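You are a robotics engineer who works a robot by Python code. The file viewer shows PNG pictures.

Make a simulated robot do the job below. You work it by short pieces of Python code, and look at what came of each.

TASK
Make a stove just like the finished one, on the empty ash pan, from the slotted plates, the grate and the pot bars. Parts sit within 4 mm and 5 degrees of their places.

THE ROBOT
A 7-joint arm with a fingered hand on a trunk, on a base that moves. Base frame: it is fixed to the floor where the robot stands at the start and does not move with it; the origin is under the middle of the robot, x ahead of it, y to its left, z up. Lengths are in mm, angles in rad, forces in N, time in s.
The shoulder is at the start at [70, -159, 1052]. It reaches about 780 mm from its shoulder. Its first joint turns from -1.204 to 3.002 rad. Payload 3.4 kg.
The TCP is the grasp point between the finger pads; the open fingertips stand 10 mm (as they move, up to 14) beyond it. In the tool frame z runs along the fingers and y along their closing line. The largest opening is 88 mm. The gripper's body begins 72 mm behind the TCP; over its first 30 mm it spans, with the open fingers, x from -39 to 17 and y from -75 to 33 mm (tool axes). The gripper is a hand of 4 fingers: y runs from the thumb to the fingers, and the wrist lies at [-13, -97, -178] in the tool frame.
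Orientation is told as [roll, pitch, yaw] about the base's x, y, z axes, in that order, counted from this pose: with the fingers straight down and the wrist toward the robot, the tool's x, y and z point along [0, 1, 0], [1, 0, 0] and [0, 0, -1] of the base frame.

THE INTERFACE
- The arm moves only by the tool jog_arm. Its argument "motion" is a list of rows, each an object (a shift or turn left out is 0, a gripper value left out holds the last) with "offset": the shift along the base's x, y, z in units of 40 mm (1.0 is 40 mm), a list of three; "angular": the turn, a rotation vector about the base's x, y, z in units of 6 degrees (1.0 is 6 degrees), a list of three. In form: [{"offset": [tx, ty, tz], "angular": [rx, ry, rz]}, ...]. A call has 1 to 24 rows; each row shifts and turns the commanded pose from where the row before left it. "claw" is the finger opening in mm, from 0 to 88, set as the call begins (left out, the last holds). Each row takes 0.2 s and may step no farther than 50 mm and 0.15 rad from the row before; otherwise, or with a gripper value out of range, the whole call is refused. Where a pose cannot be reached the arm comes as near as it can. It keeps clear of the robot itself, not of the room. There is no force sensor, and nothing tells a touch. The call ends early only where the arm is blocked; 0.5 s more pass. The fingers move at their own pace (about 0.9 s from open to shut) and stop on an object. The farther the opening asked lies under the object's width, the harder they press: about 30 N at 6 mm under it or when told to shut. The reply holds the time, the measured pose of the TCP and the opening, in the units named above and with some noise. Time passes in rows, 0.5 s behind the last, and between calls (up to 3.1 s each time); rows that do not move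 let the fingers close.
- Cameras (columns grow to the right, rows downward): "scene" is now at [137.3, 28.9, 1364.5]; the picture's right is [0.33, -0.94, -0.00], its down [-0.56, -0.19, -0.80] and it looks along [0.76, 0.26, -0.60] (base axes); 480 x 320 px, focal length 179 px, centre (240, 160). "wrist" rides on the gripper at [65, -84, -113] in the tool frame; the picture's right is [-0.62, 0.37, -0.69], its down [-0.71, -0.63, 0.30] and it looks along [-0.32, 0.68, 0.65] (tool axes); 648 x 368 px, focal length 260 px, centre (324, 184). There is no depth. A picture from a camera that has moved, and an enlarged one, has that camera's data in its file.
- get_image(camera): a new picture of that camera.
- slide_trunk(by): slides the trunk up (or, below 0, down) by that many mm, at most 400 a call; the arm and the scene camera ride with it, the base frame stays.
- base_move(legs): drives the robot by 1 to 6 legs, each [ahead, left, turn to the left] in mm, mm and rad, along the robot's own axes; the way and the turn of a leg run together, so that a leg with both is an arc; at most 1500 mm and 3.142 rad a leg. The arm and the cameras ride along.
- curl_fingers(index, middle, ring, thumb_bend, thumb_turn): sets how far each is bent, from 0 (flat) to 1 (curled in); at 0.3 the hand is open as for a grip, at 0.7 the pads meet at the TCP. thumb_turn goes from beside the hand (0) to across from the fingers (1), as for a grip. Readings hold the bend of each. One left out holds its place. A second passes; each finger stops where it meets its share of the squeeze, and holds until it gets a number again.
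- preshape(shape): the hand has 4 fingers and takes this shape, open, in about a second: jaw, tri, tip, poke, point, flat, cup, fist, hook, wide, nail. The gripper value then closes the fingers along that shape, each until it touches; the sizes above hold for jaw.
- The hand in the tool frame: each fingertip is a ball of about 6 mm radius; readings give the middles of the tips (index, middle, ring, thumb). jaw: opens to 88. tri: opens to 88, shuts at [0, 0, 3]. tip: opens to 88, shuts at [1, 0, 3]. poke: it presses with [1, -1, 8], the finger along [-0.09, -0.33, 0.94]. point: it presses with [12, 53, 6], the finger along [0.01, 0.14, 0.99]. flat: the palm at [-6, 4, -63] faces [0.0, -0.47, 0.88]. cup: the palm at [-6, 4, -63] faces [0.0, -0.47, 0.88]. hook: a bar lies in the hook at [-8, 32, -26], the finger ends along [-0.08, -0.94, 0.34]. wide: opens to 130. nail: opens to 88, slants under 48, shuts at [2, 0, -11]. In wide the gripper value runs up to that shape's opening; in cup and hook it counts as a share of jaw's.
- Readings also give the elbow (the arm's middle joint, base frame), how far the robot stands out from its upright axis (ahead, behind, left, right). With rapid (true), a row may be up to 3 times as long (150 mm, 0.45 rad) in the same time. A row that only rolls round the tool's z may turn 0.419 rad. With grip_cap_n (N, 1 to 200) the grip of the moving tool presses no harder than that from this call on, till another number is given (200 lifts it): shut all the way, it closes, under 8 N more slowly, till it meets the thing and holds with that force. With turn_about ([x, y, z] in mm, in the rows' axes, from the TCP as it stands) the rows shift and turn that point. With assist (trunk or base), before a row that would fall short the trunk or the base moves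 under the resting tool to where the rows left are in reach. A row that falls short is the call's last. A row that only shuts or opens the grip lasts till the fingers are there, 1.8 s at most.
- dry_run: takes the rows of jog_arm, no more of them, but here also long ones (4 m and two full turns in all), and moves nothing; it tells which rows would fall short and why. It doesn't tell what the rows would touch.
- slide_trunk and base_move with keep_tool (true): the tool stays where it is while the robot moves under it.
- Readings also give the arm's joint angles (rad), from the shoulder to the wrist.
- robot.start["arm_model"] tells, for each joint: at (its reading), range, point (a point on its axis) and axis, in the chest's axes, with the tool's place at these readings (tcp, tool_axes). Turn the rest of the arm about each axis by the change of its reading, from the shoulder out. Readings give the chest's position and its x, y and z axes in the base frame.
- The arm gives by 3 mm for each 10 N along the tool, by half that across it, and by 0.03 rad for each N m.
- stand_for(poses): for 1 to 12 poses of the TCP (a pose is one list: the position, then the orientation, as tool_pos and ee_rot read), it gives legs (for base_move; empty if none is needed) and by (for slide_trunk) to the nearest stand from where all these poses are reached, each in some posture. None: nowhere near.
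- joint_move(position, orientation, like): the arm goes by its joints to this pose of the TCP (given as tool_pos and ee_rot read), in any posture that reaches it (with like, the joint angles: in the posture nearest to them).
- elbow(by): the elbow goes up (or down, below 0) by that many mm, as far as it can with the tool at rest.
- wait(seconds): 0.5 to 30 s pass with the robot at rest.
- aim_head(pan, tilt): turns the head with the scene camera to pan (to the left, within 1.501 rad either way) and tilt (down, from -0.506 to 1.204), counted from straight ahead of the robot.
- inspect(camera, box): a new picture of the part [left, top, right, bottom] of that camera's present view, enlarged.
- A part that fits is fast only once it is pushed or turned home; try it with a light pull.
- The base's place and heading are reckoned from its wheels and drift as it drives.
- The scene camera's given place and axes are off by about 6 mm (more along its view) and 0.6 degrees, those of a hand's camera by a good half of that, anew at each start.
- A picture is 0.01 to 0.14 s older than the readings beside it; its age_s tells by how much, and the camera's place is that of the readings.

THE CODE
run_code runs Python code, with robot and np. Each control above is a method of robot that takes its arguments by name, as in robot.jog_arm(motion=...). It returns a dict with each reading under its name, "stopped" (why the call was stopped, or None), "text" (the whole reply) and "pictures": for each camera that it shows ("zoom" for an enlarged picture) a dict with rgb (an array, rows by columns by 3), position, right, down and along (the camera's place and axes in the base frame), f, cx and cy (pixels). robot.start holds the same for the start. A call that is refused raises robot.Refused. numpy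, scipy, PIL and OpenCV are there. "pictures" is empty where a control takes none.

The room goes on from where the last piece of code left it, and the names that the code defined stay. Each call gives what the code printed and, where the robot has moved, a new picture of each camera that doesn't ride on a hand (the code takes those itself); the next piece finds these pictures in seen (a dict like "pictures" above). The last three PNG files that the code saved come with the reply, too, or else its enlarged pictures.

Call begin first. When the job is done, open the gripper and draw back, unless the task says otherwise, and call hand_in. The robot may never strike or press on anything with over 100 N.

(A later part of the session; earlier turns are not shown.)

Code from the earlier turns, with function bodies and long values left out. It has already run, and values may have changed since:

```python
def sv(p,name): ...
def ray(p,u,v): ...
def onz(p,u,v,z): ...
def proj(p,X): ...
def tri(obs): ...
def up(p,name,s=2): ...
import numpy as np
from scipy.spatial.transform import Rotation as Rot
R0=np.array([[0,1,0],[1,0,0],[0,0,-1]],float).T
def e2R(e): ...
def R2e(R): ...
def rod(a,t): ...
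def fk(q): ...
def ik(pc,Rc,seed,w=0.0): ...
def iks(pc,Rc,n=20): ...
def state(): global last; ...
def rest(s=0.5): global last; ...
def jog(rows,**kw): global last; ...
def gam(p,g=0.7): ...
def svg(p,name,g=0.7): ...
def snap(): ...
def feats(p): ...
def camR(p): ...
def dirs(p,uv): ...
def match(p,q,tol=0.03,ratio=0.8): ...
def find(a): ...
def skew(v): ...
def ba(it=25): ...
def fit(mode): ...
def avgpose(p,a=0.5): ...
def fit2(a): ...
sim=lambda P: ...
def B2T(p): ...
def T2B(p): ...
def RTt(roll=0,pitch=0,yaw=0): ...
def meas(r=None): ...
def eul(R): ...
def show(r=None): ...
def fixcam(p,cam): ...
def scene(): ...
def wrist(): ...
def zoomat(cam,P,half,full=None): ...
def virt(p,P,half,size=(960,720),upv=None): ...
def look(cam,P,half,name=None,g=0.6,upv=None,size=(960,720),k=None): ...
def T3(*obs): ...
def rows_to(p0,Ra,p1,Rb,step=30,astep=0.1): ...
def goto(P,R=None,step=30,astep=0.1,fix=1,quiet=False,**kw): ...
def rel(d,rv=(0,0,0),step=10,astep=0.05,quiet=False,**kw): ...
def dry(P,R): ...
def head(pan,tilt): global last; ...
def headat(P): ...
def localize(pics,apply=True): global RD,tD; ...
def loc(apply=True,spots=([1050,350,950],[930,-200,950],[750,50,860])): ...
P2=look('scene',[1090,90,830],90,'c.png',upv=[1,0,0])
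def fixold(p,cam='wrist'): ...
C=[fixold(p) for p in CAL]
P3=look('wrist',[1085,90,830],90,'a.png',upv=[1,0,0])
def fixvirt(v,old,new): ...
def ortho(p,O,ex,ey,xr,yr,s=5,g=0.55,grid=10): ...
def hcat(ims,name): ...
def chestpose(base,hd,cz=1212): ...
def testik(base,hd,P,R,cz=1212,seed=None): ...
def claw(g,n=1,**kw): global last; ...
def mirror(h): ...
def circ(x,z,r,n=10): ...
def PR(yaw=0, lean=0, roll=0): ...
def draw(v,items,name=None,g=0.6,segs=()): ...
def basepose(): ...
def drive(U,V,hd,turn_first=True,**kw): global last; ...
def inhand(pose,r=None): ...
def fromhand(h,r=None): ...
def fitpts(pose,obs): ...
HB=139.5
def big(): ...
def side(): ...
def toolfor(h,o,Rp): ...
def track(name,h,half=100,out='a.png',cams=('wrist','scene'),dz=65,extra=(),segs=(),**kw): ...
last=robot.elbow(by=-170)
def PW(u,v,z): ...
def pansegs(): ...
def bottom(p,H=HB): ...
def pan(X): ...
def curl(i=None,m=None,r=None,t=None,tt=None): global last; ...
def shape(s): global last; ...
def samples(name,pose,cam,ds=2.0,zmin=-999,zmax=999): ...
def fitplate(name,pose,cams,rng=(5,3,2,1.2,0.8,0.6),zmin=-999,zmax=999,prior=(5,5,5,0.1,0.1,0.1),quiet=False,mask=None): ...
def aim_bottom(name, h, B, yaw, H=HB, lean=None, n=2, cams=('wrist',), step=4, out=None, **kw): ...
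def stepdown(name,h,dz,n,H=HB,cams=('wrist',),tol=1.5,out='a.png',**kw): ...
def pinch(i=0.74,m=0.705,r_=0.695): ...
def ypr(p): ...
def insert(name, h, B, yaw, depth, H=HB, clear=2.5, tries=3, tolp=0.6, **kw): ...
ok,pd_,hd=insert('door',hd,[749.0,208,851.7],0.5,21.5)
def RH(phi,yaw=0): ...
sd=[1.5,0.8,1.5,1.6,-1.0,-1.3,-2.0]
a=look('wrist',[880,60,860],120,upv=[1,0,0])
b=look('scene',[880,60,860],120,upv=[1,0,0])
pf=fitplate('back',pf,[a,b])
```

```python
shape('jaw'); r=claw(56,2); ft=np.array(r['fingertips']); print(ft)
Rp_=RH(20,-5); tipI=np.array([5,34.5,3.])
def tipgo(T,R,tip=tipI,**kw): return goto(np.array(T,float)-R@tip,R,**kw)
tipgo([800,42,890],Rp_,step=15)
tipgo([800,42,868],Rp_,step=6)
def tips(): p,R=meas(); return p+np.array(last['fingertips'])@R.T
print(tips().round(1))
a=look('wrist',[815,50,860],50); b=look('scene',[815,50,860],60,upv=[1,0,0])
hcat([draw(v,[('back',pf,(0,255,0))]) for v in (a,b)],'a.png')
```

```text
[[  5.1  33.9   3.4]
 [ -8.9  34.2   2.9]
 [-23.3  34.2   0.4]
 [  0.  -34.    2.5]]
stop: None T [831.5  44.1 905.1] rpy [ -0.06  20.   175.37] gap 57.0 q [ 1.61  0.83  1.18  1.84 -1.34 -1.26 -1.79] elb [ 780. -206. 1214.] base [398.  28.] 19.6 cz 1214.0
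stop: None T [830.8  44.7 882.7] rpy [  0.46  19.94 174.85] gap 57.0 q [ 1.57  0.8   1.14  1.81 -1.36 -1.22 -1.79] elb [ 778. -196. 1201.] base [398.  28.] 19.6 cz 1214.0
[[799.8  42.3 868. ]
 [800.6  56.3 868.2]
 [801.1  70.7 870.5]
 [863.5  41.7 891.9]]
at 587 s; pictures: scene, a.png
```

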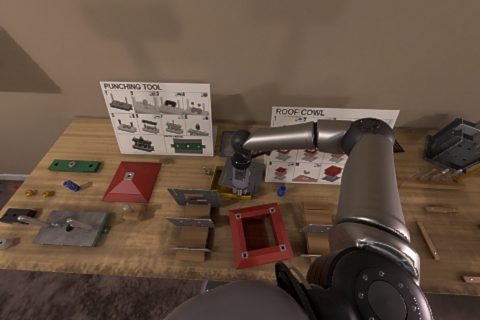

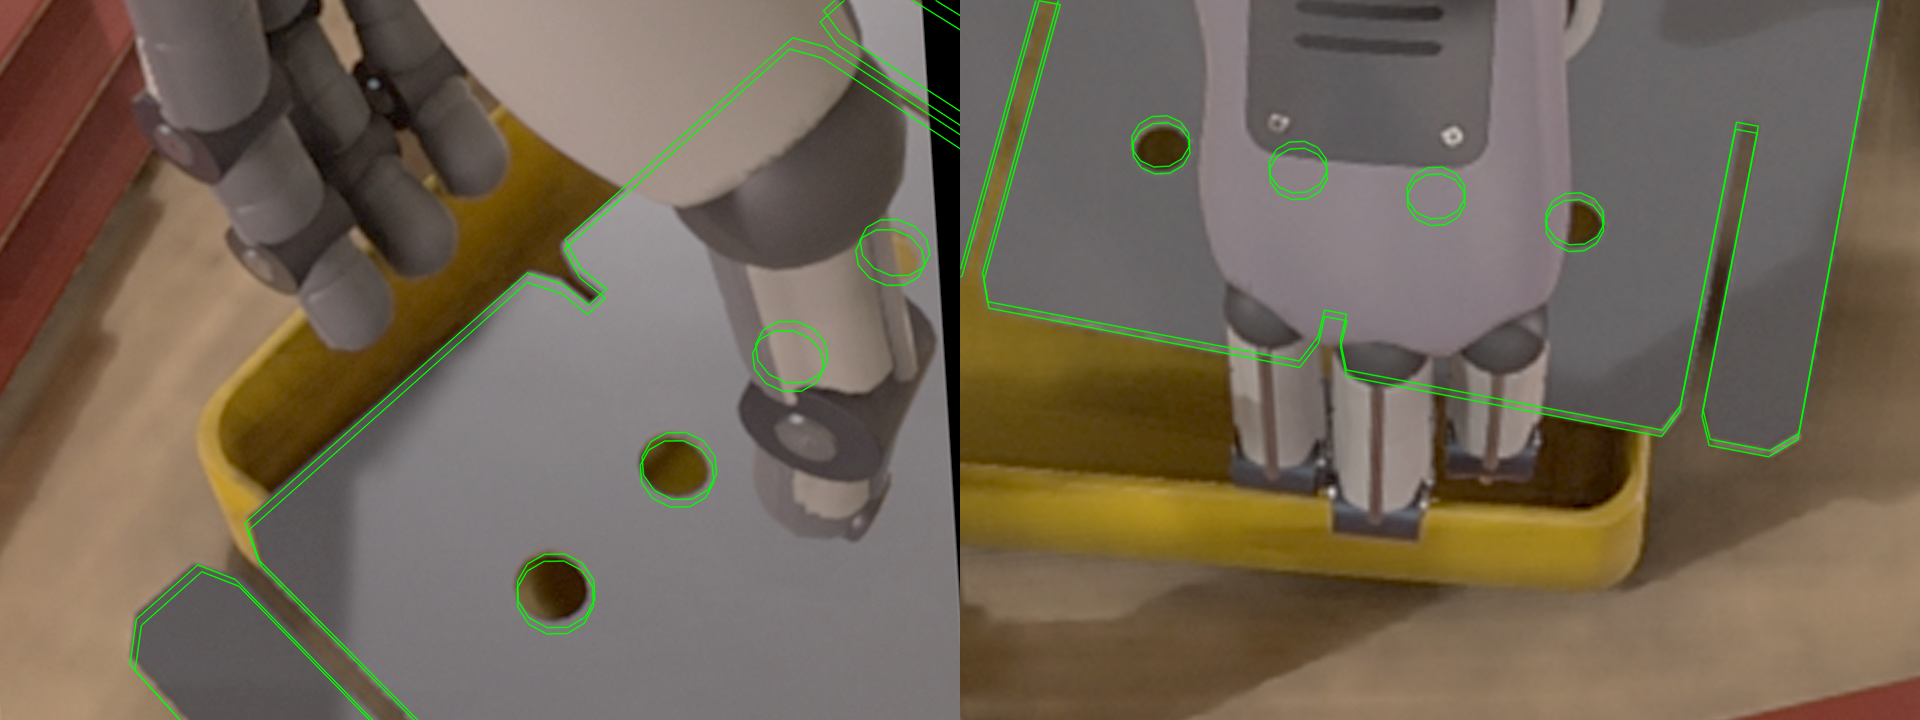

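```python
def plate_info(p):
    d=-p[1][:,2]; print('  top',p[0].round(1),'heading %.1f slope %.1f'%(np.degrees(np.arctan2(d[1],d[0])),np.degrees(-np.arcsin(d[2]))),'corners',[(p[0]+p[1]@[0,*m]).round().tolist() for m in [(-80,0),(80,0),(-80,-HB),(80,-HB)]])
def seeplate(p,**kw):
    c=p[0]-p[1][:,2]*60
    a=look('wrist',c,120,upv=[1,0,0]); b=look('scene',c,130,upv=[1,0,0])
    p=fitplate('back',p,[a,b],**kw); plate_info(p)
    hcat([draw(v,[('back',p,(0,255,0))]) for v in (a,b)],'a.png'); return p,a,b
rel([1,0,-6.5],step=2)
rel([6,-2.5,-1.5],step=1.5,quiet=True); rel([7,-3,0],step=1.5); print(tips().round(1))
pf,a,b=seeplate((pf[0]+[11,-4,0],Rot.from_euler('z',3,degrees=True).as_matrix()@pf[1]),rng=(10,8,6,4,2,1,.6))
```

```text
stop: None T [830.6  46.7 875.7] rpy [  0.46  19.94 174.91] gap 57.0 q [ 1.56  0.79  1.14  1.79 -1.37 -1.2  -1.8 ] elb [ 782. -198. 1200.] base [398.  28.] 19.6 cz 1214.0
stop: None T [844.6  39.  874.7] rpy [  0.4   19.88 175.08] gap 56.4 q [ 1.56  0.79  1.14  1.74 -1.35 -1.21 -1.86] elb [ 782. -198. 1201.] base [398.  28.] 19.6 cz 1214.0
[[813.1  37.4 860.6]
 [814.3  50.5 860.3]
 [814.7  64.9 862.5]
 [877.3  36.1 883.9]]
back top [820.9  65.4 860. ] yaw,lean,roll [162.97  89.72  -8.29] n [232, 361] med 0.21
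  top [820.9  65.4 860. ] heading -8.7 slope 0.3 corners [[833.0, 144.0, 860.0], [809.0, -14.0, 860.0], [971.0, 123.0, 859.0], [947.0, -35.0, 859.0]]
at 591 s; pictures: scene, a.png
```

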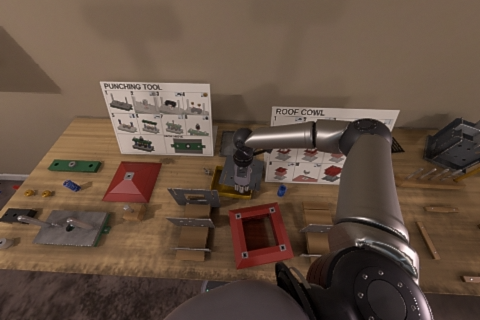

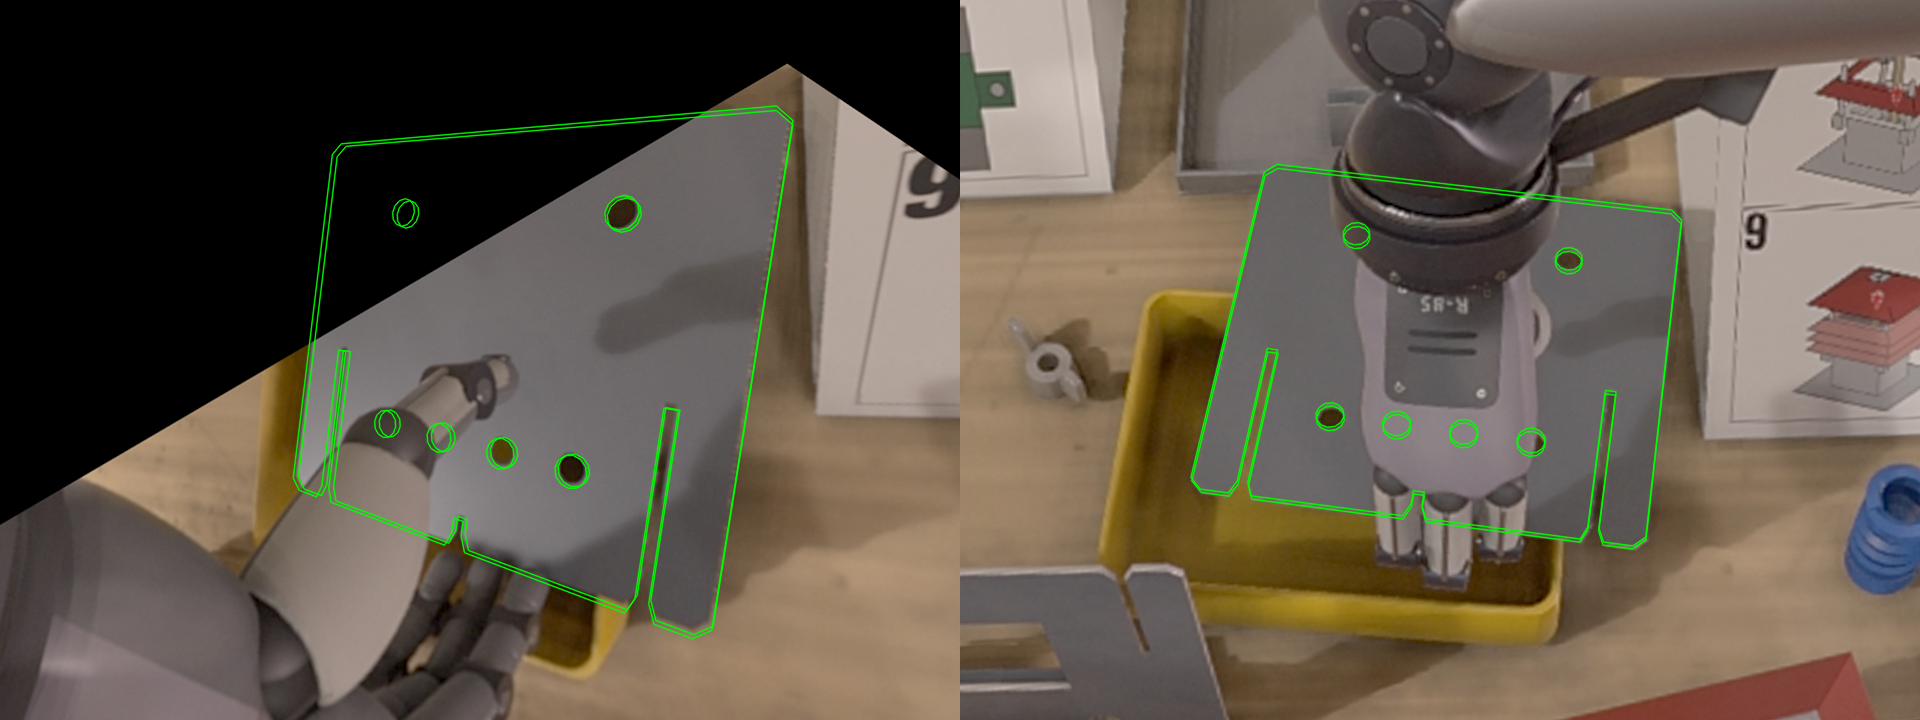

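```python
print('tray',onz(b,190,294,858).round(1),onz(b,598,604,858).round(1))
rel([10,-4,-1],step=1.5); print(tips().round(1))
pf,a,b=seeplate((pf[0]+[9,-3.5,0],Rot.from_euler('z',3,degrees=True).as_matrix()@pf[1]),rng=(10,8,6,4,2,1,.6))
```

```text
tray [914.4 163.9 858. ] [789.7  16.7 858. ]
stop: None T [854.6  34.1 874.1] rpy [  0.4   19.88 175.08] gap 56.4 q [ 1.52  0.8   1.18  1.7  -1.36 -1.24 -1.89] elb [ 779. -198. 1199.] base [398.  28.] 19.6 cz 1217.8
[[823.1  32.6 860. ]
 [824.4  45.6 859.7]
 [824.8  60.1 861.9]
 [887.4  31.3 883.3]]
back top [828.7  60.7 859.5] yaw,lean,roll [129.71  89.77 -44.82] n [240, 370] med 0.19
  top [828.7  60.7 859.5] heading -5.5 slope 0.2 corners [[836.0, 140.0, 860.0], [821.0, -19.0, 859.0], [975.0, 127.0, 859.0], [960.0, -32.0, 859.0]]
at 593 s; pictures: scene, a.png
```

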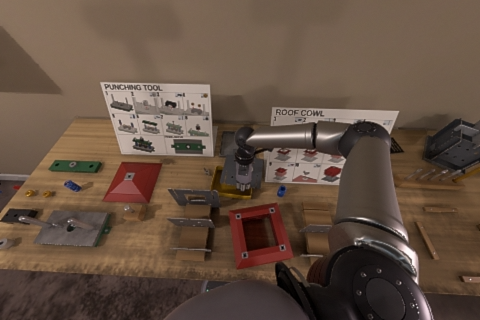

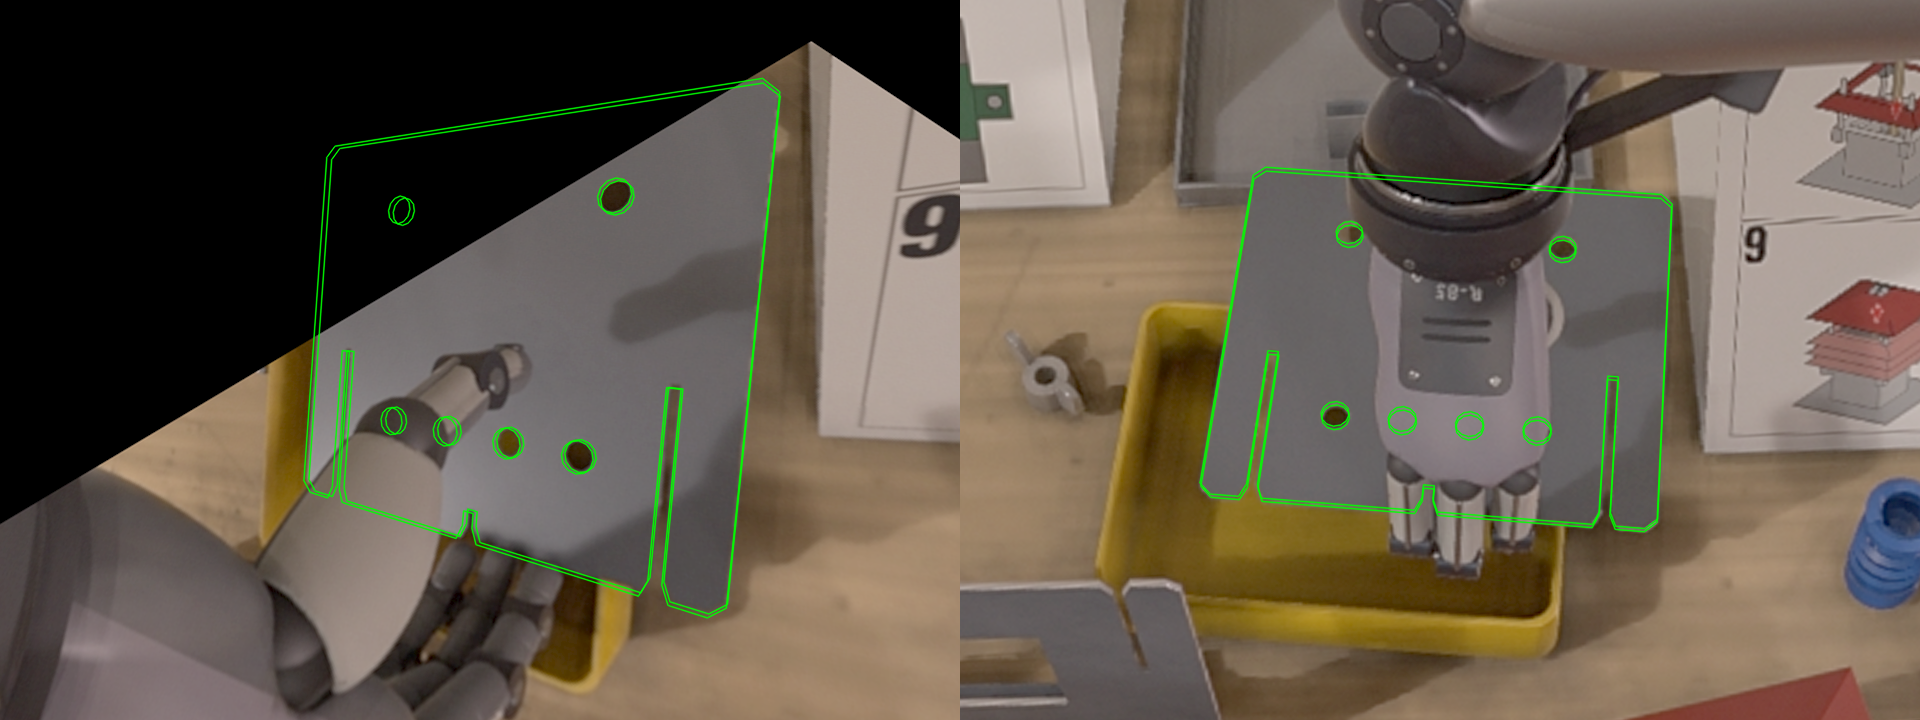

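```python
rel([9,-1,0],step=1.0); print(tips().round(1)); rel([-7,0,0],step=1.5); rest(1)
a=look('wrist',[890,55,860],120,upv=[1,0,0]); b=look('scene',[890,55,860],130,upv=[1,0,0])
hcat([draw(v,[]) for v in (a,b)],'a.png')
```

```text
stop: None T [863.6  35.2 875.1] rpy [  0.34  20.05 174.97] gap 55.7 q [ 1.53  0.78  1.18  1.66 -1.34 -1.24 -1.92] elb [ 783. -196. 1197.] base [398.  28.] 19.6 cz 1217.8
[[833.9  33.3 860.8]
 [833.3  46.5 862. ]
 [833.8  61.2 862.9]
 [896.3  32.3 884.4]]
stop: None T [857.9  33.1 874.7] rpy [  0.34  20.17 175.03] gap 57.0 q [ 1.53  0.8   1.17  1.7  -1.35 -1.23 -1.9 ] elb [ 780. -198. 1201.] base [398.  28.] 19.6 cz 1217.8
at 598 s; pictures: scene, a.png
```

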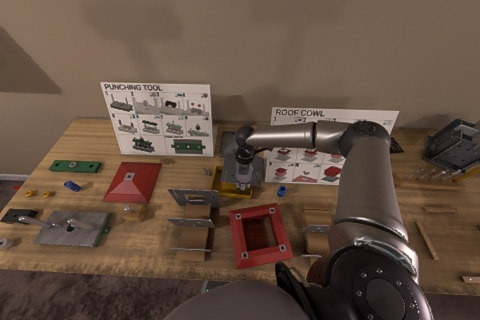

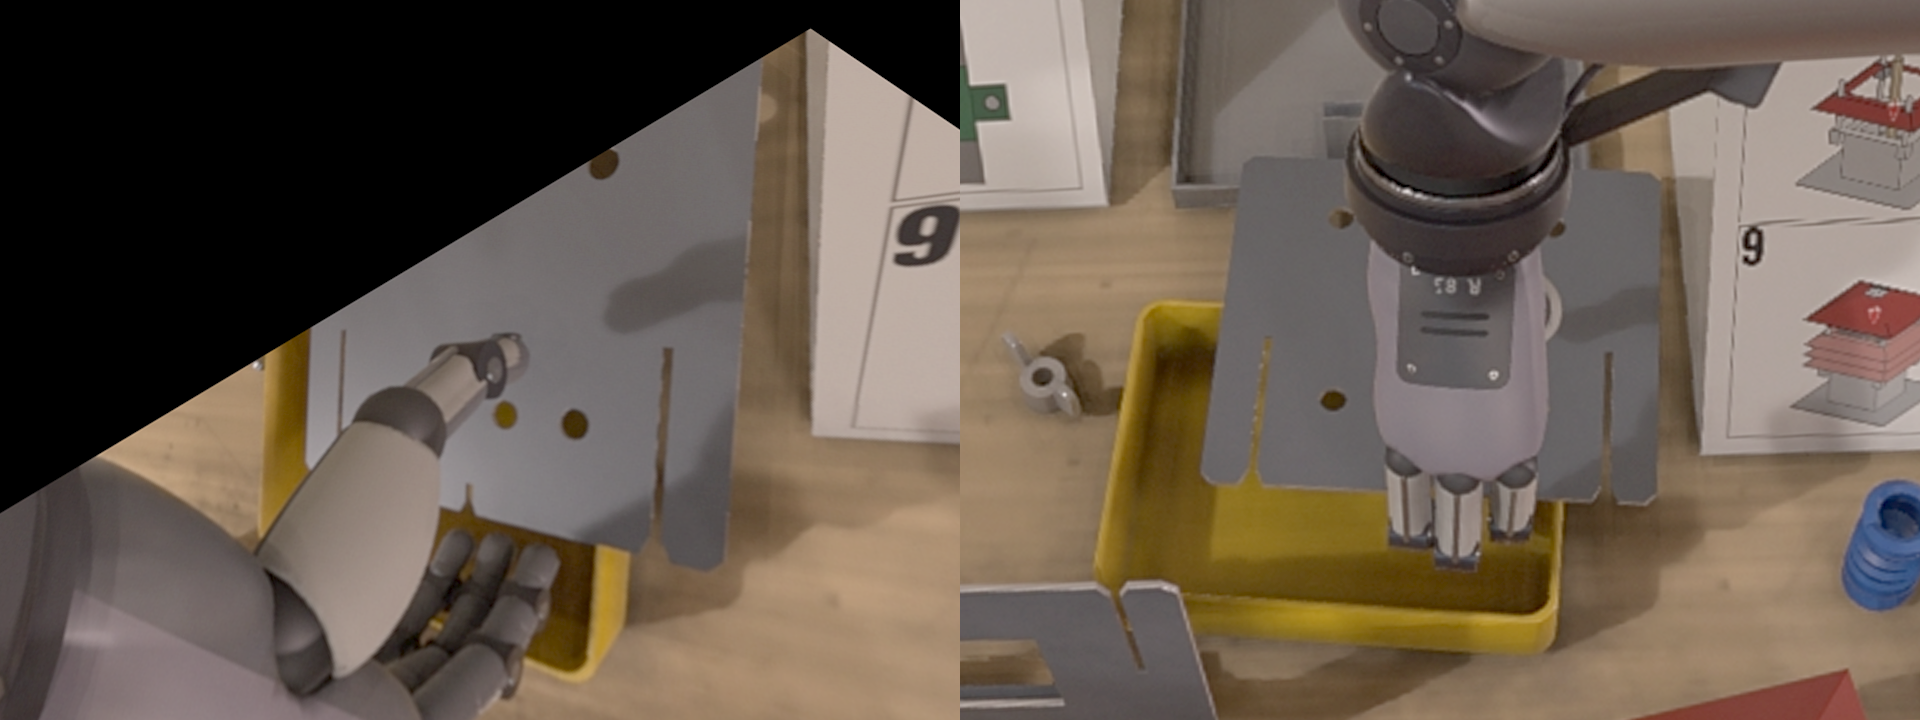

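```python
pf,a,b=seeplate((pf[0]+[8,0,0],Rot.from_euler('z',3,degrees=True).as_matrix()@pf[1]),rng=(8,6,4,2,1,.6))
print('tray',[onz(b,*uv,858).round(1) for uv in [(195,301),(260,303),(598,604)]])
rel([10.5,0,0],step=1.5); print(tips().round(1)); rel([-7,0,0],step=1.5); rest(1)
a=look('wrist',[890,55,860],120,upv=[1,0,0]); b=look('scene',[890,55,860],130,upv=[1,0,0])
hcat([draw(v,[('back',pf,(0,255,0))]) for v in (a,b)],'a.png')
```

```text
back top [837.   59.7 860.1] yaw,lean,roll [146.45  89.65 -29.91] n [245, 369] med 0.21
  top [837.   59.7 860.1] heading -3.6 slope 0.3 corners [[842.0, 140.0, 860.0], [832.0, -20.0, 860.0], [981.0, 131.0, 860.0], [971.0, -29.0, 859.0]]
tray [array([924.2, 163.5, 858. ]), array([922.9, 139.3, 858. ]), array([801.5,  18.3, 858. ])]
stop: None T [867.5  34.2 874. ] rpy [  0.4   19.94 175.08] gap 57.2 q [ 1.53  0.78  1.17  1.64 -1.34 -1.24 -1.93] elb [ 781. -194. 1197.] base [398.  28.] 19.6 cz 1217.8
[[836.4  32.2 858.7]
 [836.4  45.1 859.4]
 [837.6  60.1 861.8]
 [900.2  31.3 883.2]]
stop: None T [860.1  33.4 874. ] rpy [  0.4   20.23 175.03] gap 57.4 q [ 1.54  0.79  1.16  1.68 -1.35 -1.23 -1.91] elb [ 784. -197. 1197.] base [398.  28.] 19.6 cz 1217.8
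at 602 s; pictures: scene, a.png
```

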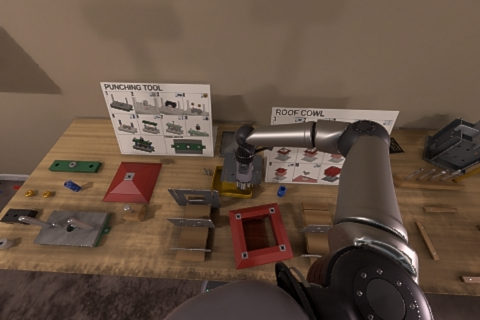

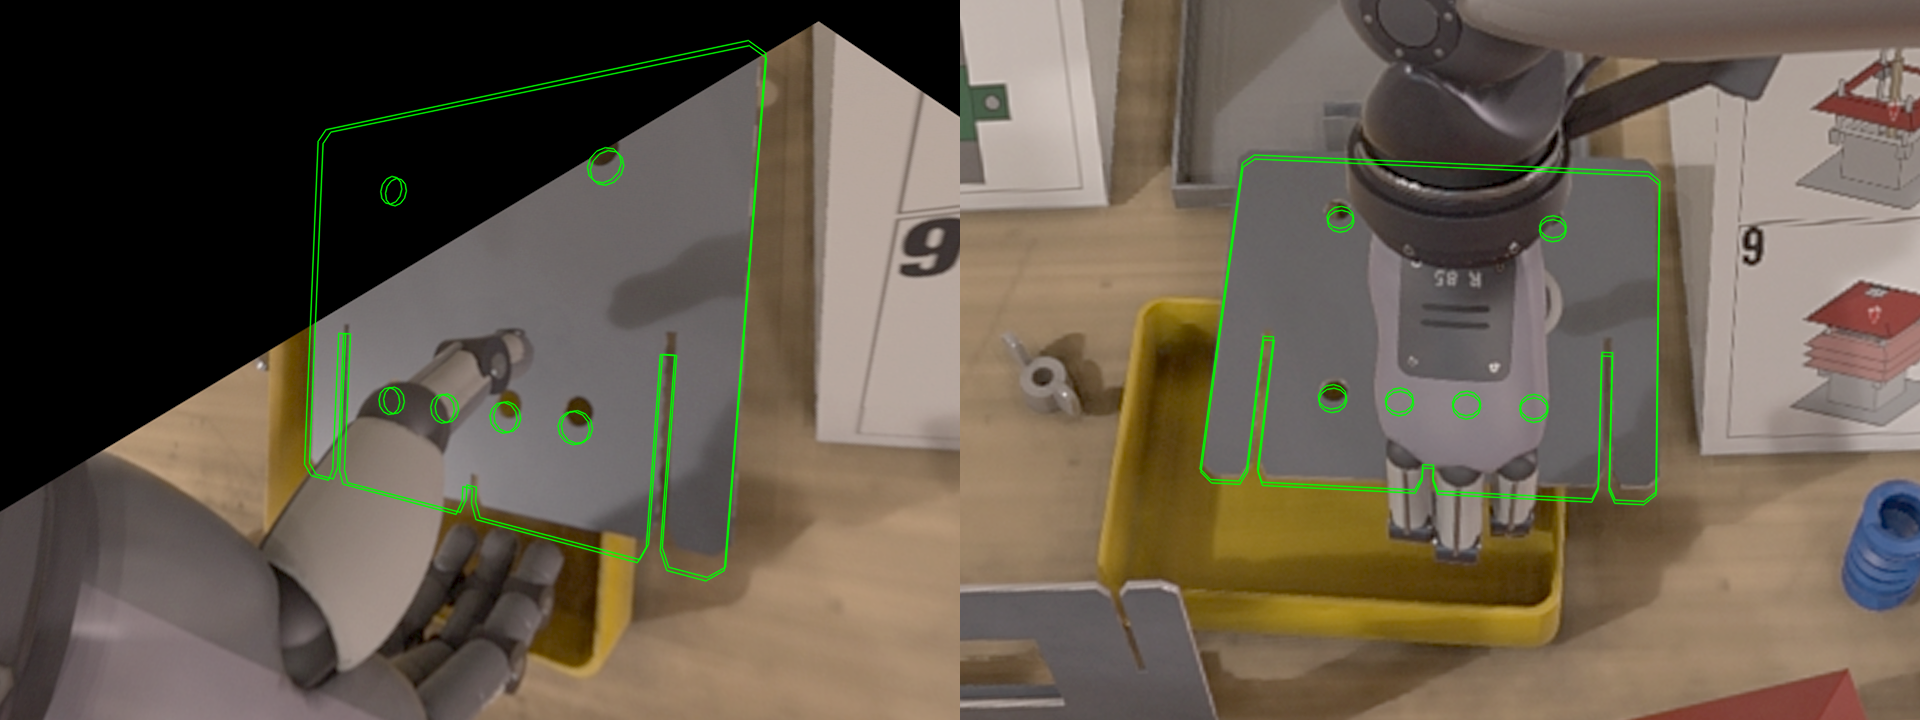

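```python
print('tray',[onz(b,*uv,858).round(1) for uv in [(195,299),(260,301),(170,340),(142,555),(200,596),(560,606),(603,570)]])
pf=fitplate('back',(pf[0]+[4,0,0],pf[1]),[a,b]); plate_info(pf)
ortho(b,[0,0,858.5],[0,-1,0],[1,0,0],(-200,60),(770,1020),s=3.5,g=0.6).save('a.png')
```

```text
tray [array([918.3, 160.5, 858. ]), array([917.1, 136.3, 858. ]), array([900.8, 168.4, 858. ]), array([815. , 171.4, 858. ]), array([799.5, 150.3, 858. ]), array([794.9,  28. , 858. ]), array([808.,  13., 858.])]
back top [841.6  58.4 859.5] yaw,lean,roll [159.85  89.7  -17.73] n [257, 374] med 0.22
  top [841.6  58.4 859.5] heading -2.4 slope 0.3 corners [[845.0, 138.0, 860.0], [838.0, -22.0, 859.0], [984.0, 132.0, 859.0], [978.0, -27.0, 859.0]]
at 602 s; pictures: a.png
```

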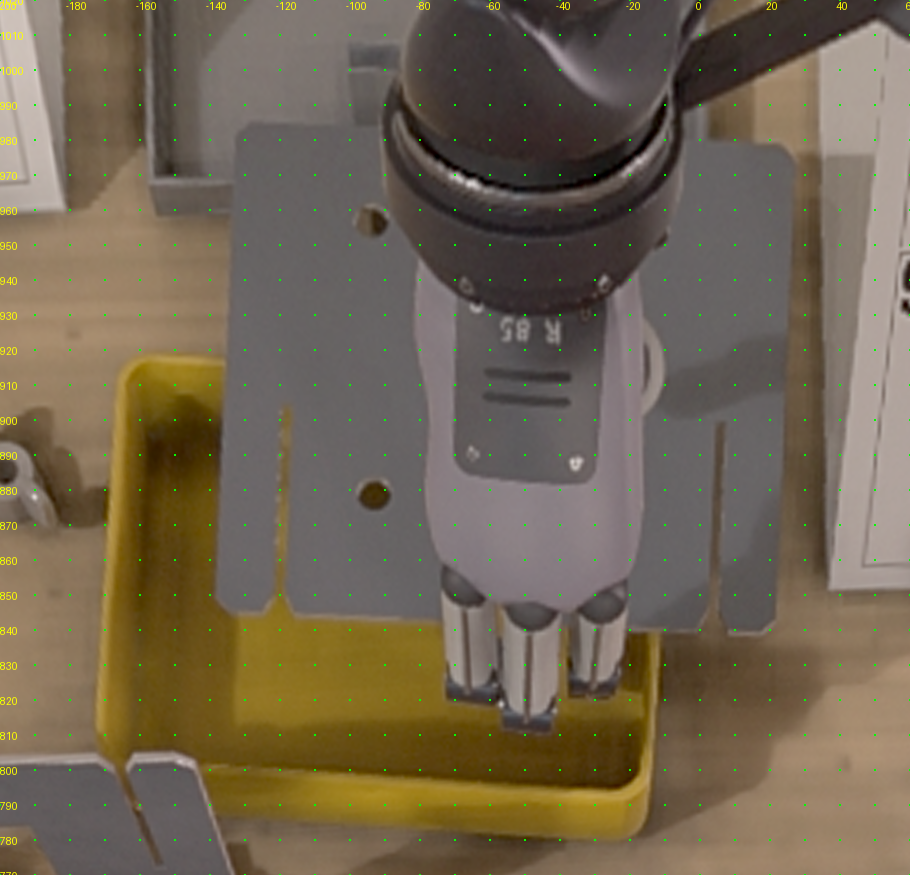

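```python
t=tips()[:2].mean(0); print(t)
rel([830-t[0],12,853-t[2]],step=3,quiet=True); rel([8,0,0],step=1.5,quiet=True); rel([2.5,0,6],step=1.5,quiet=True); rel([1.5,0,9],step=2)
print(tips().round(1))
def tilt(p,deg,piv=np.array([914,55,858.2])):
    Rr=Rot.from_rotvec(np.radians(deg)*np.array([0.04,1,0])).as_matrix(); return piv+Rr@(p[0]-piv),Rr@p[1]
p_,a,b=seeplate(tilt(pf,13),rng=(10,8,6,4,2,1,.6))
```

```text
[829.204  38.363 859.006]
stop: None T [875.1  46.  881.9] rpy [  0.46  20.   174.85] gap 57.0 q [ 1.54  0.74  1.19  1.61 -1.32 -1.27 -1.93] elb [ 784. -183. 1196.] base [398.  28.] 19.6 cz 1217.1
[[844.   44.2 866.6]
 [844.7  57.8 867.4]
 [846.1  72.1 870.4]
 [907.8  43.1 891.2]]
back top [849.   59.6 879.6] yaw,lean,roll [176.46  72.42  -0.11] n [295, 381] med 0.22
  top [849.   59.6 879.6] heading -3.4 slope 17.6 corners [[854.0, 139.0, 880.0], [844.0, -20.0, 880.0], [987.0, 131.0, 838.0], [977.0, -28.0, 837.0]]
at 608 s; pictures: scene, a.png
```

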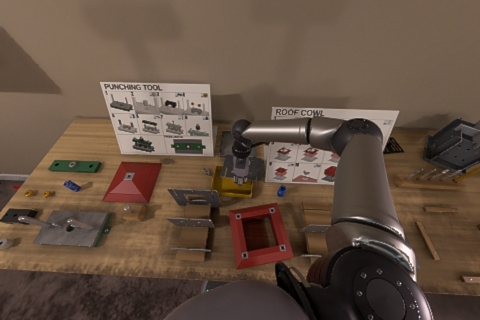

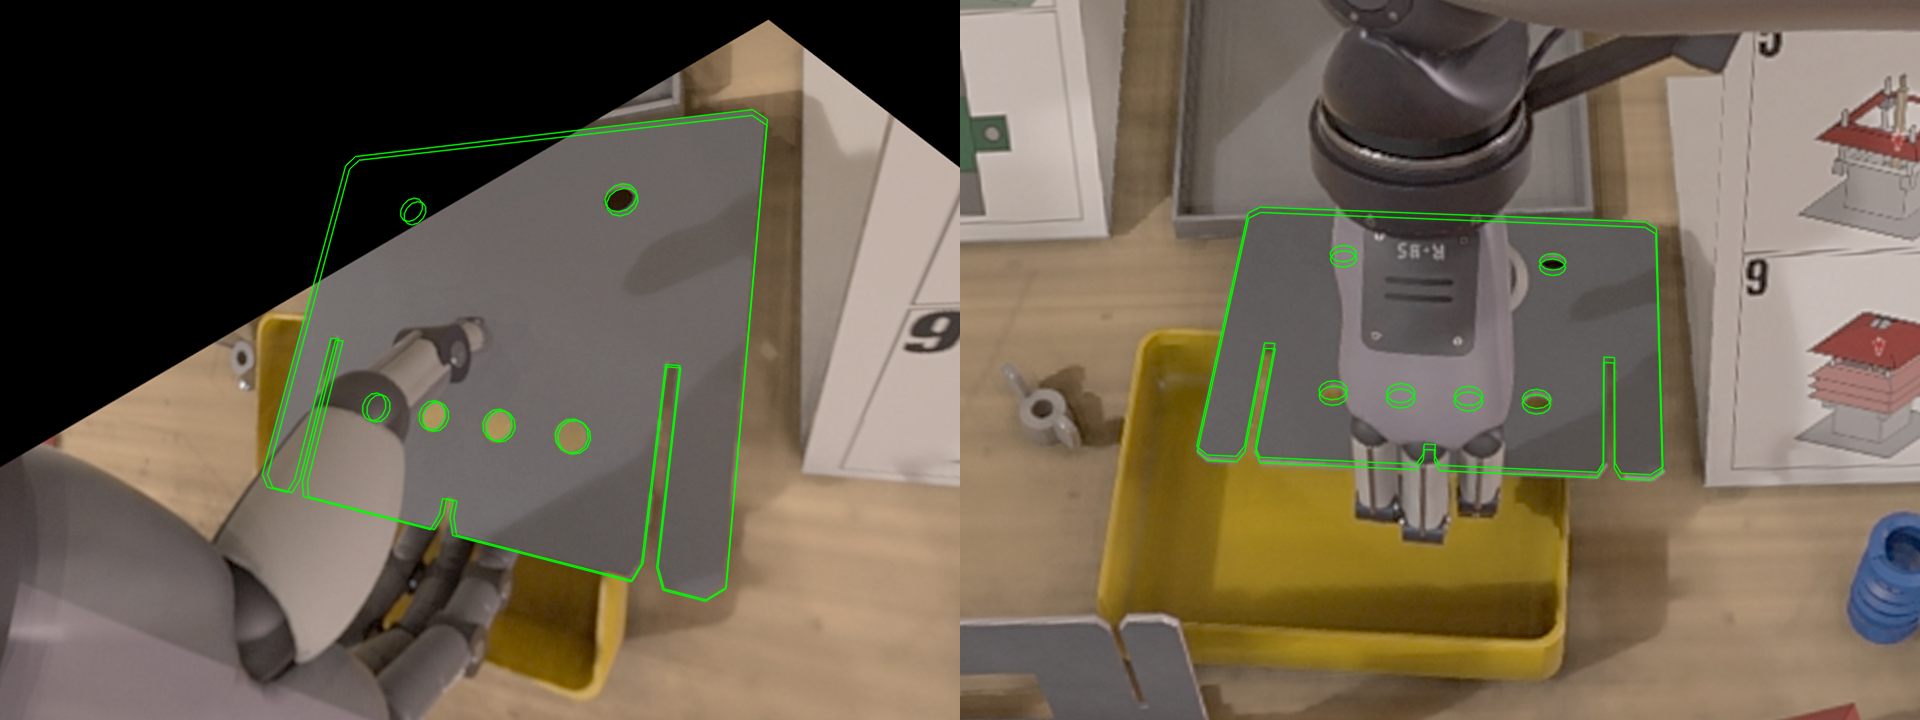

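```python
print('cowl frame',T3((C[1],72,231),(C[4],101,91)),T3((C[1],176,273),(C[4],92,184)))
print('cowl outer',T3((C[1],66,197),(C[4],132,80)),T3((C[1],205,262),(C[4],124,214)))
rel([-12,0,0],step=3,quiet=True); rel([-4,0,45],step=8)
pf,a,b=seeplate(p_)
shape('tri'); r=claw(30,2); print(r['fingertips'])
d=-pf[1][:,2]; n=-pf[1][:,0]; print(d,n)
hdg=np.degrees(np.arctan2(d[1],d[0]))
Rg=RH(58,hdg)
for s,u in [(-20,30),(-6,10),(17,10),(17,0)]: print(dry(pf[0]+d*s+n*u,Rg))
```

```text
cowl frame (array([702.8,  58.5, 891.2]), [array([-0.6,  0.6]), array([0.8, 0.2])]) (array([729.4, -54.6, 892. ]), [array([-0.6,  0.8]), array([1.3, 0.2])])
cowl outer (array([725.2,  89.2, 891.2]), [array([-0.1,  0.1]), array([0.1, 0. ])]) (array([763.9, -78.7, 863.6]), [array([ 1.1, -1.4]), array([-2.2, -0.2])])
stop: None T [857.6  46.6 928.3] rpy [  0.4   19.88 174.91] gap 57.0 q [ 1.65  0.8   1.2   1.75 -1.28 -1.32 -1.85] elb [ 780. -198. 1223.] base [398.  28.] 19.6 cz 1217.1
back top [849.1  59.6 879.3] yaw,lean,roll [176.55  72.45  -0.03] n [334, 372] med 0.22
  top [849.1  59.6 879.3] heading -3.4 slope 17.6 corners [[854.0, 139.0, 879.0], [844.0, -20.0, 879.0], [987.0, 132.0, 837.0], [977.0, -28.0, 837.0]]
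[[6.9, 19.9, 2.6], [-6.7, 21.2, 3.2], [-20.5, -6.0, -45.7], [0.5, -21.2, 2.2]]
[ 0.952 -0.057 -0.302] [ 0.301 -0.018  0.953]
every row is in reach
every row is in reach
every row is in reach
every row is in reach
at 614 s; pictures: scene, a.png
```

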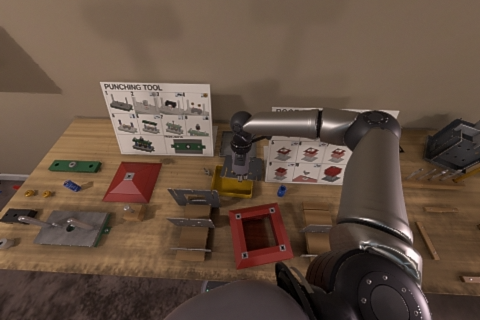

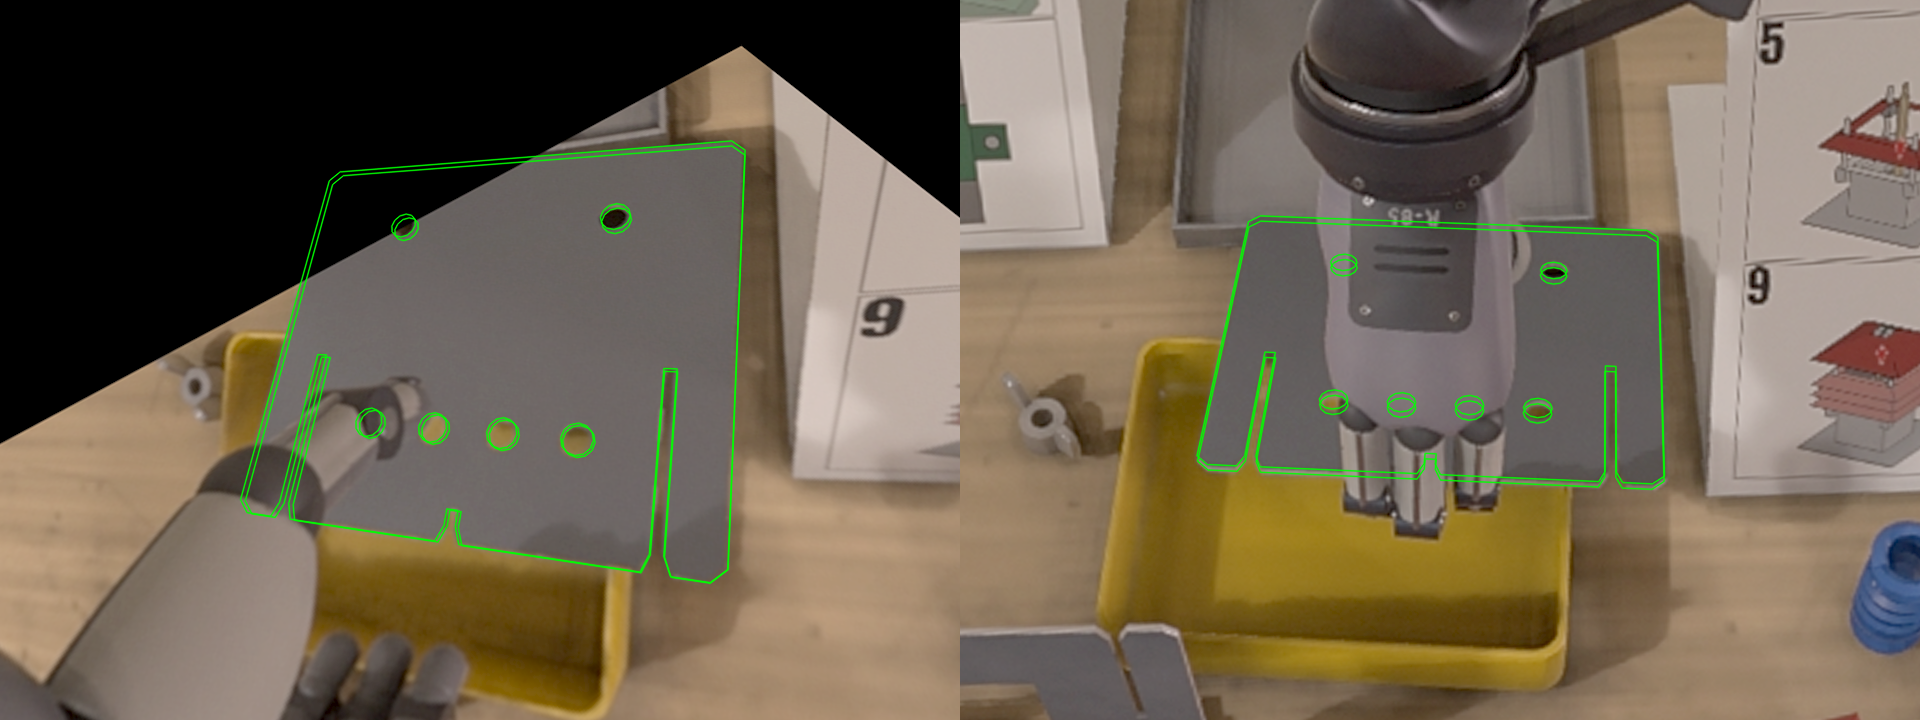

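```python
goto(pf[0]+d*-14+n*50,Rg,step=10,astep=0.07)
goto(pf[0]+d*-11+n*9,Rg,step=6)
a=look('wrist',pf[0],45); b=look('scene',pf[0],70,upv=[1,0,0])
hcat([draw(v,[('back',pf,(0,255,0))]) for v in (a,b)],'b.png')
print(((tips()-pf[0])@np.array([d,n]).T).round(1))
```

```text
stop: None T [852.   59.5 931.5] rpy [ -0.17  58.21 176.63] gap 31.1 q [ 1.72  0.74  1.03  2.19 -2.12 -1.28 -1.15] elb [ 785. -186. 1232.] base [398.  28.] 19.6 cz 1213.2
stop: None T [841.   60.  891.8] rpy [  0.69  58.27 176.69] gap 31.1 q [ 1.61  0.69  0.99  2.15 -2.23 -1.26 -1.07] elb [ 790. -173. 1208.] base [398.  28.] 19.6 cz 1216.4
[[-14.  -10.4]
 [-13.6 -11.9]
 [-54.2  26.4]
 [ -4.3  29.5]]
at 619 s; pictures: scene, b.png
```

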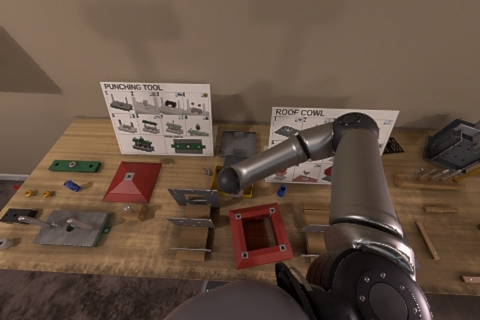

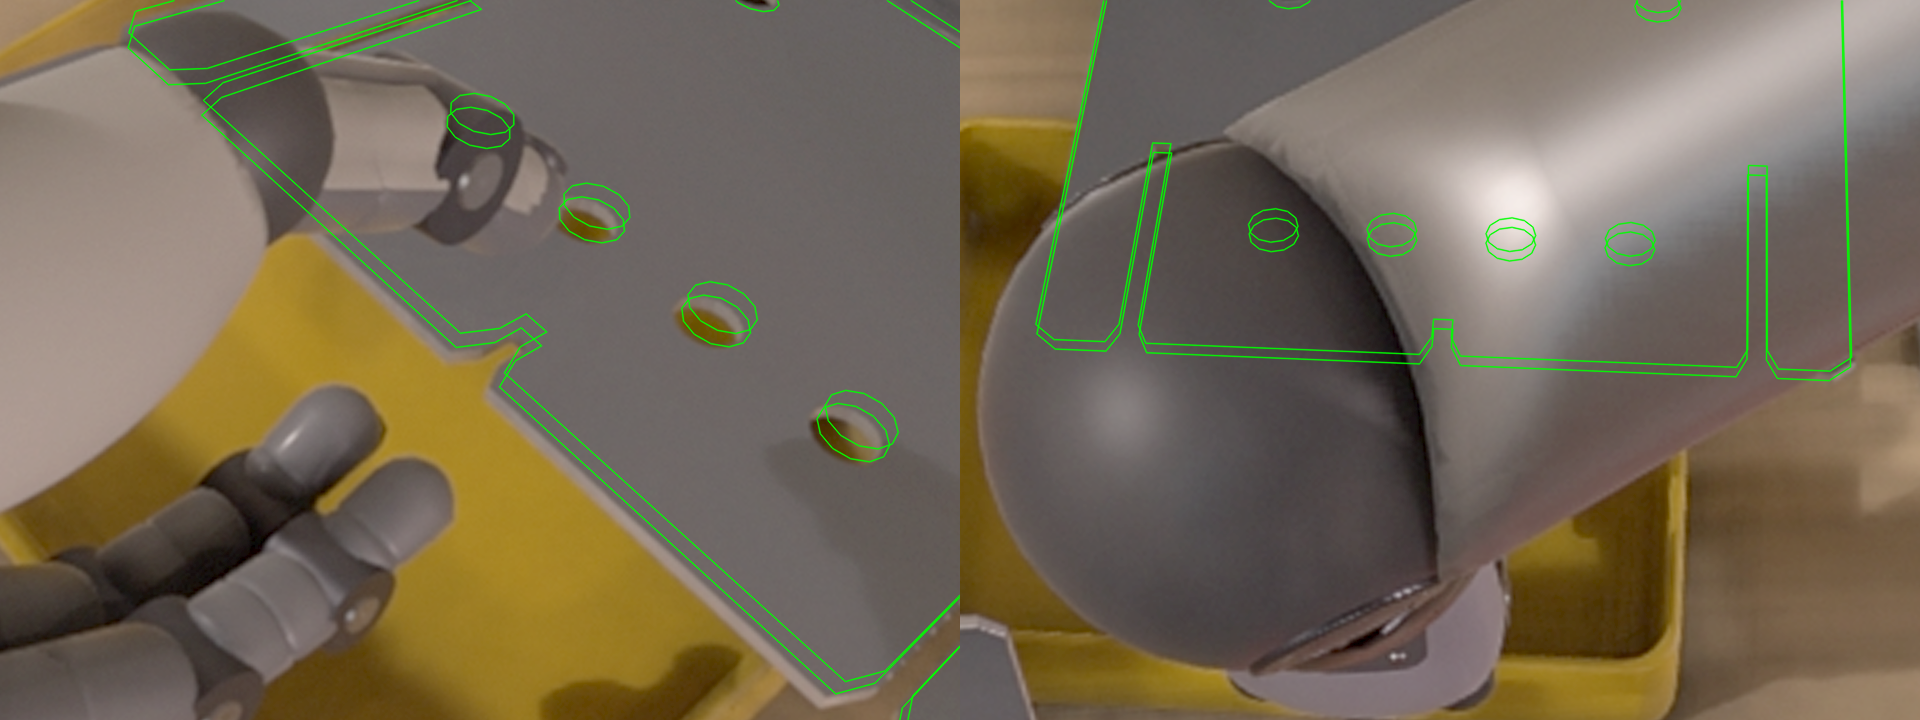

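```python
a=look('wrist',pf[0]+d*60,110); pw=fitplate('back',pf,[a]); plate_info(pw)
goto(pw[0]+d*8+n*7,Rg,step=4,fix=0); goto(pw[0]+d*18.5+n*0.5,Rg,step=3)
a=look('wrist',pf[0]+d*60,110); pw=fitplate('back',pw,[a]); plate_info(pw); hb=inhand(pw); print(hb[0])
print(((tips()-pw[0])@np.array([d,n]).T).round(1))
draw(a,[('back',pw,(0,255,0))],'b.png')
```

```text
back top [847.5  59.9 878.1] yaw,lean,roll [176.36  72.57  -0.23] n [401] med 0.16
  top [847.5  59.9 878.1] heading -3.4 slope 17.4 corners [[852.0, 140.0, 878.0], [843.0, -20.0, 878.0], [985.0, 132.0, 836.0], [976.0, -28.0, 836.0]]
stop: None T [856.9  57.5 881.7] rpy [ -0.4   57.98 176.29] gap 31.1 q [ 1.6   0.7   0.97  2.09 -2.24 -1.2  -1.11] elb [ 788. -174. 1206.] base [398.  28.] 19.6 cz 1216.4
stop: None T [865.4  58.9 871. ] rpy [  0.52  58.16 177.03] gap 31.1 q [ 1.59  0.68  0.96  2.04 -2.24 -1.17 -1.13] elb [ 788. -171. 1204.] base [398.  28.] 19.6 cz 1216.4
back top [847.8  60.5 877.7] yaw,lean,roll [176.4   72.62  -0.16] n [378] med 0.15
  top [847.8  60.5 877.7] heading -3.4 slope 17.4 corners [[853.0, 140.0, 878.0], [843.0, -19.0, 878.0], [985.0, 132.0, 836.0], [976.0, -27.0, 836.0]]
[ -0.537   3.662 -18.542]
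[[ 16.5 -20.9]
 [ 16.7 -22.4]
 [-23.9  16. ]
 [ 26.2  19. ]]
at 623 s; pictures: scene, b.png
```

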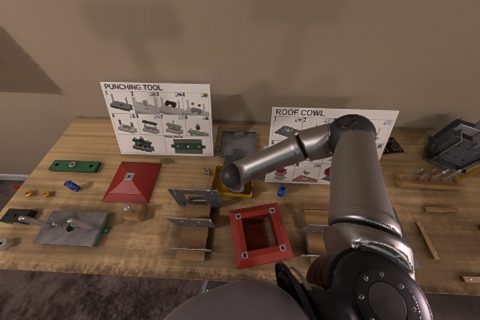

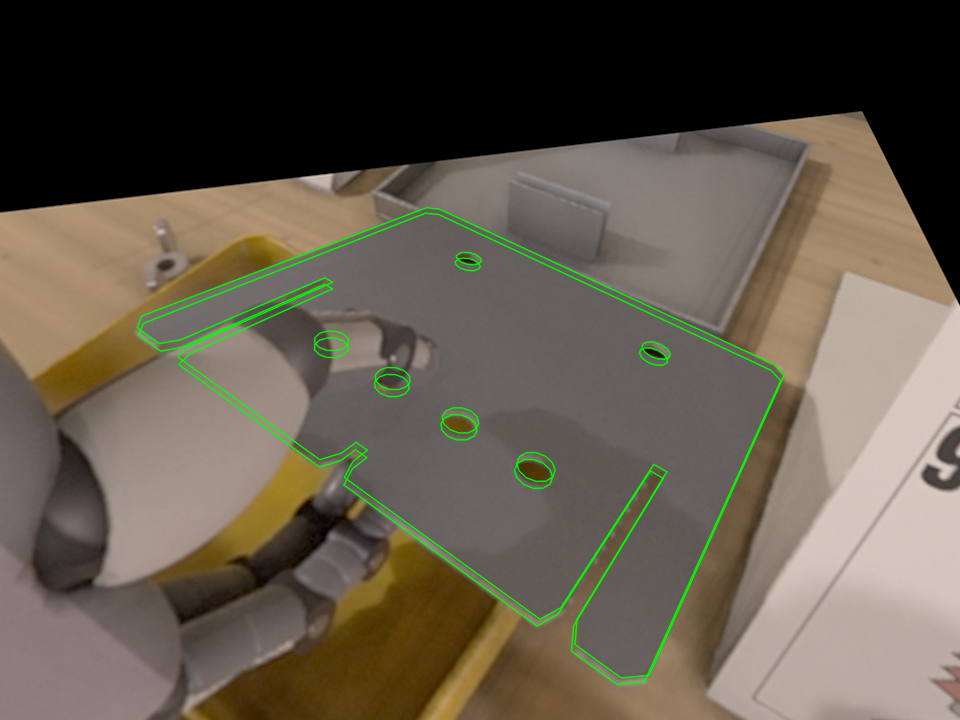

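```python
rel(n*2.5,step=2,quiet=True)
claw(14); r=claw(0,3,grip_cap_n=14); print(r['fingertips']); rest(0.5); r=curl(r=0.97); print(r['fingertips'],r['bend'])
hb=inhand(pw)
def trk(name,h,H=HB,out='a.png',**kw):
    pp=fromhand(h); c=pp[0]-pp[1][:,2]*H/2
    a=look('wrist',c,105); p=fitplate(name,pp,[a],**kw); h=inhand(p)
    print('  in hand',h[0].round(1),Rot.from_matrix(R0@h[1]).as_euler('ZYX',degrees=True).round(1),'bottom',bottom(p,H).round(1),'tcp',meas()[0].round(1))
    if out: draw(a,[(name,p,(0,255,0))],out)
    return p,h
pb_,hb=trk('back',hb,rng=(10,8,6,4,2,1,.6)); plate_info(pb_)
```

```text
[[7.3, 6.3, 4.0], [-7.8, 7.6, 2.6], [-21.3, -5.9, -53.1], [0.1, -2.7, 1.2]]
[[7.3, 6.3, 4.0], [-7.8, 7.6, 2.6], [-21.7, -6.8, -52.1], [0.1, -2.7, 1.2]] [0.69, 0.7, 0.99, 0.71, 1.0]
back top [850.2  61.  878. ] yaw,lean,roll [176.54  72.45   0.14] n [404] med 0.13
  in hand [ -2.3   5.4 -16.3] [-0.2 14.3  0.1] bottom [982.9  52.6 835.9] tcp [866.7  57.7 874. ]
  top [850.2  61.  878. ] heading -3.6 slope 17.6 corners [[855.0, 141.0, 878.0], [845.0, -19.0, 878.0], [988.0, 132.0, 836.0], [978.0, -27.0, 836.0]]
at 629 s; pictures: scene, a.png
```

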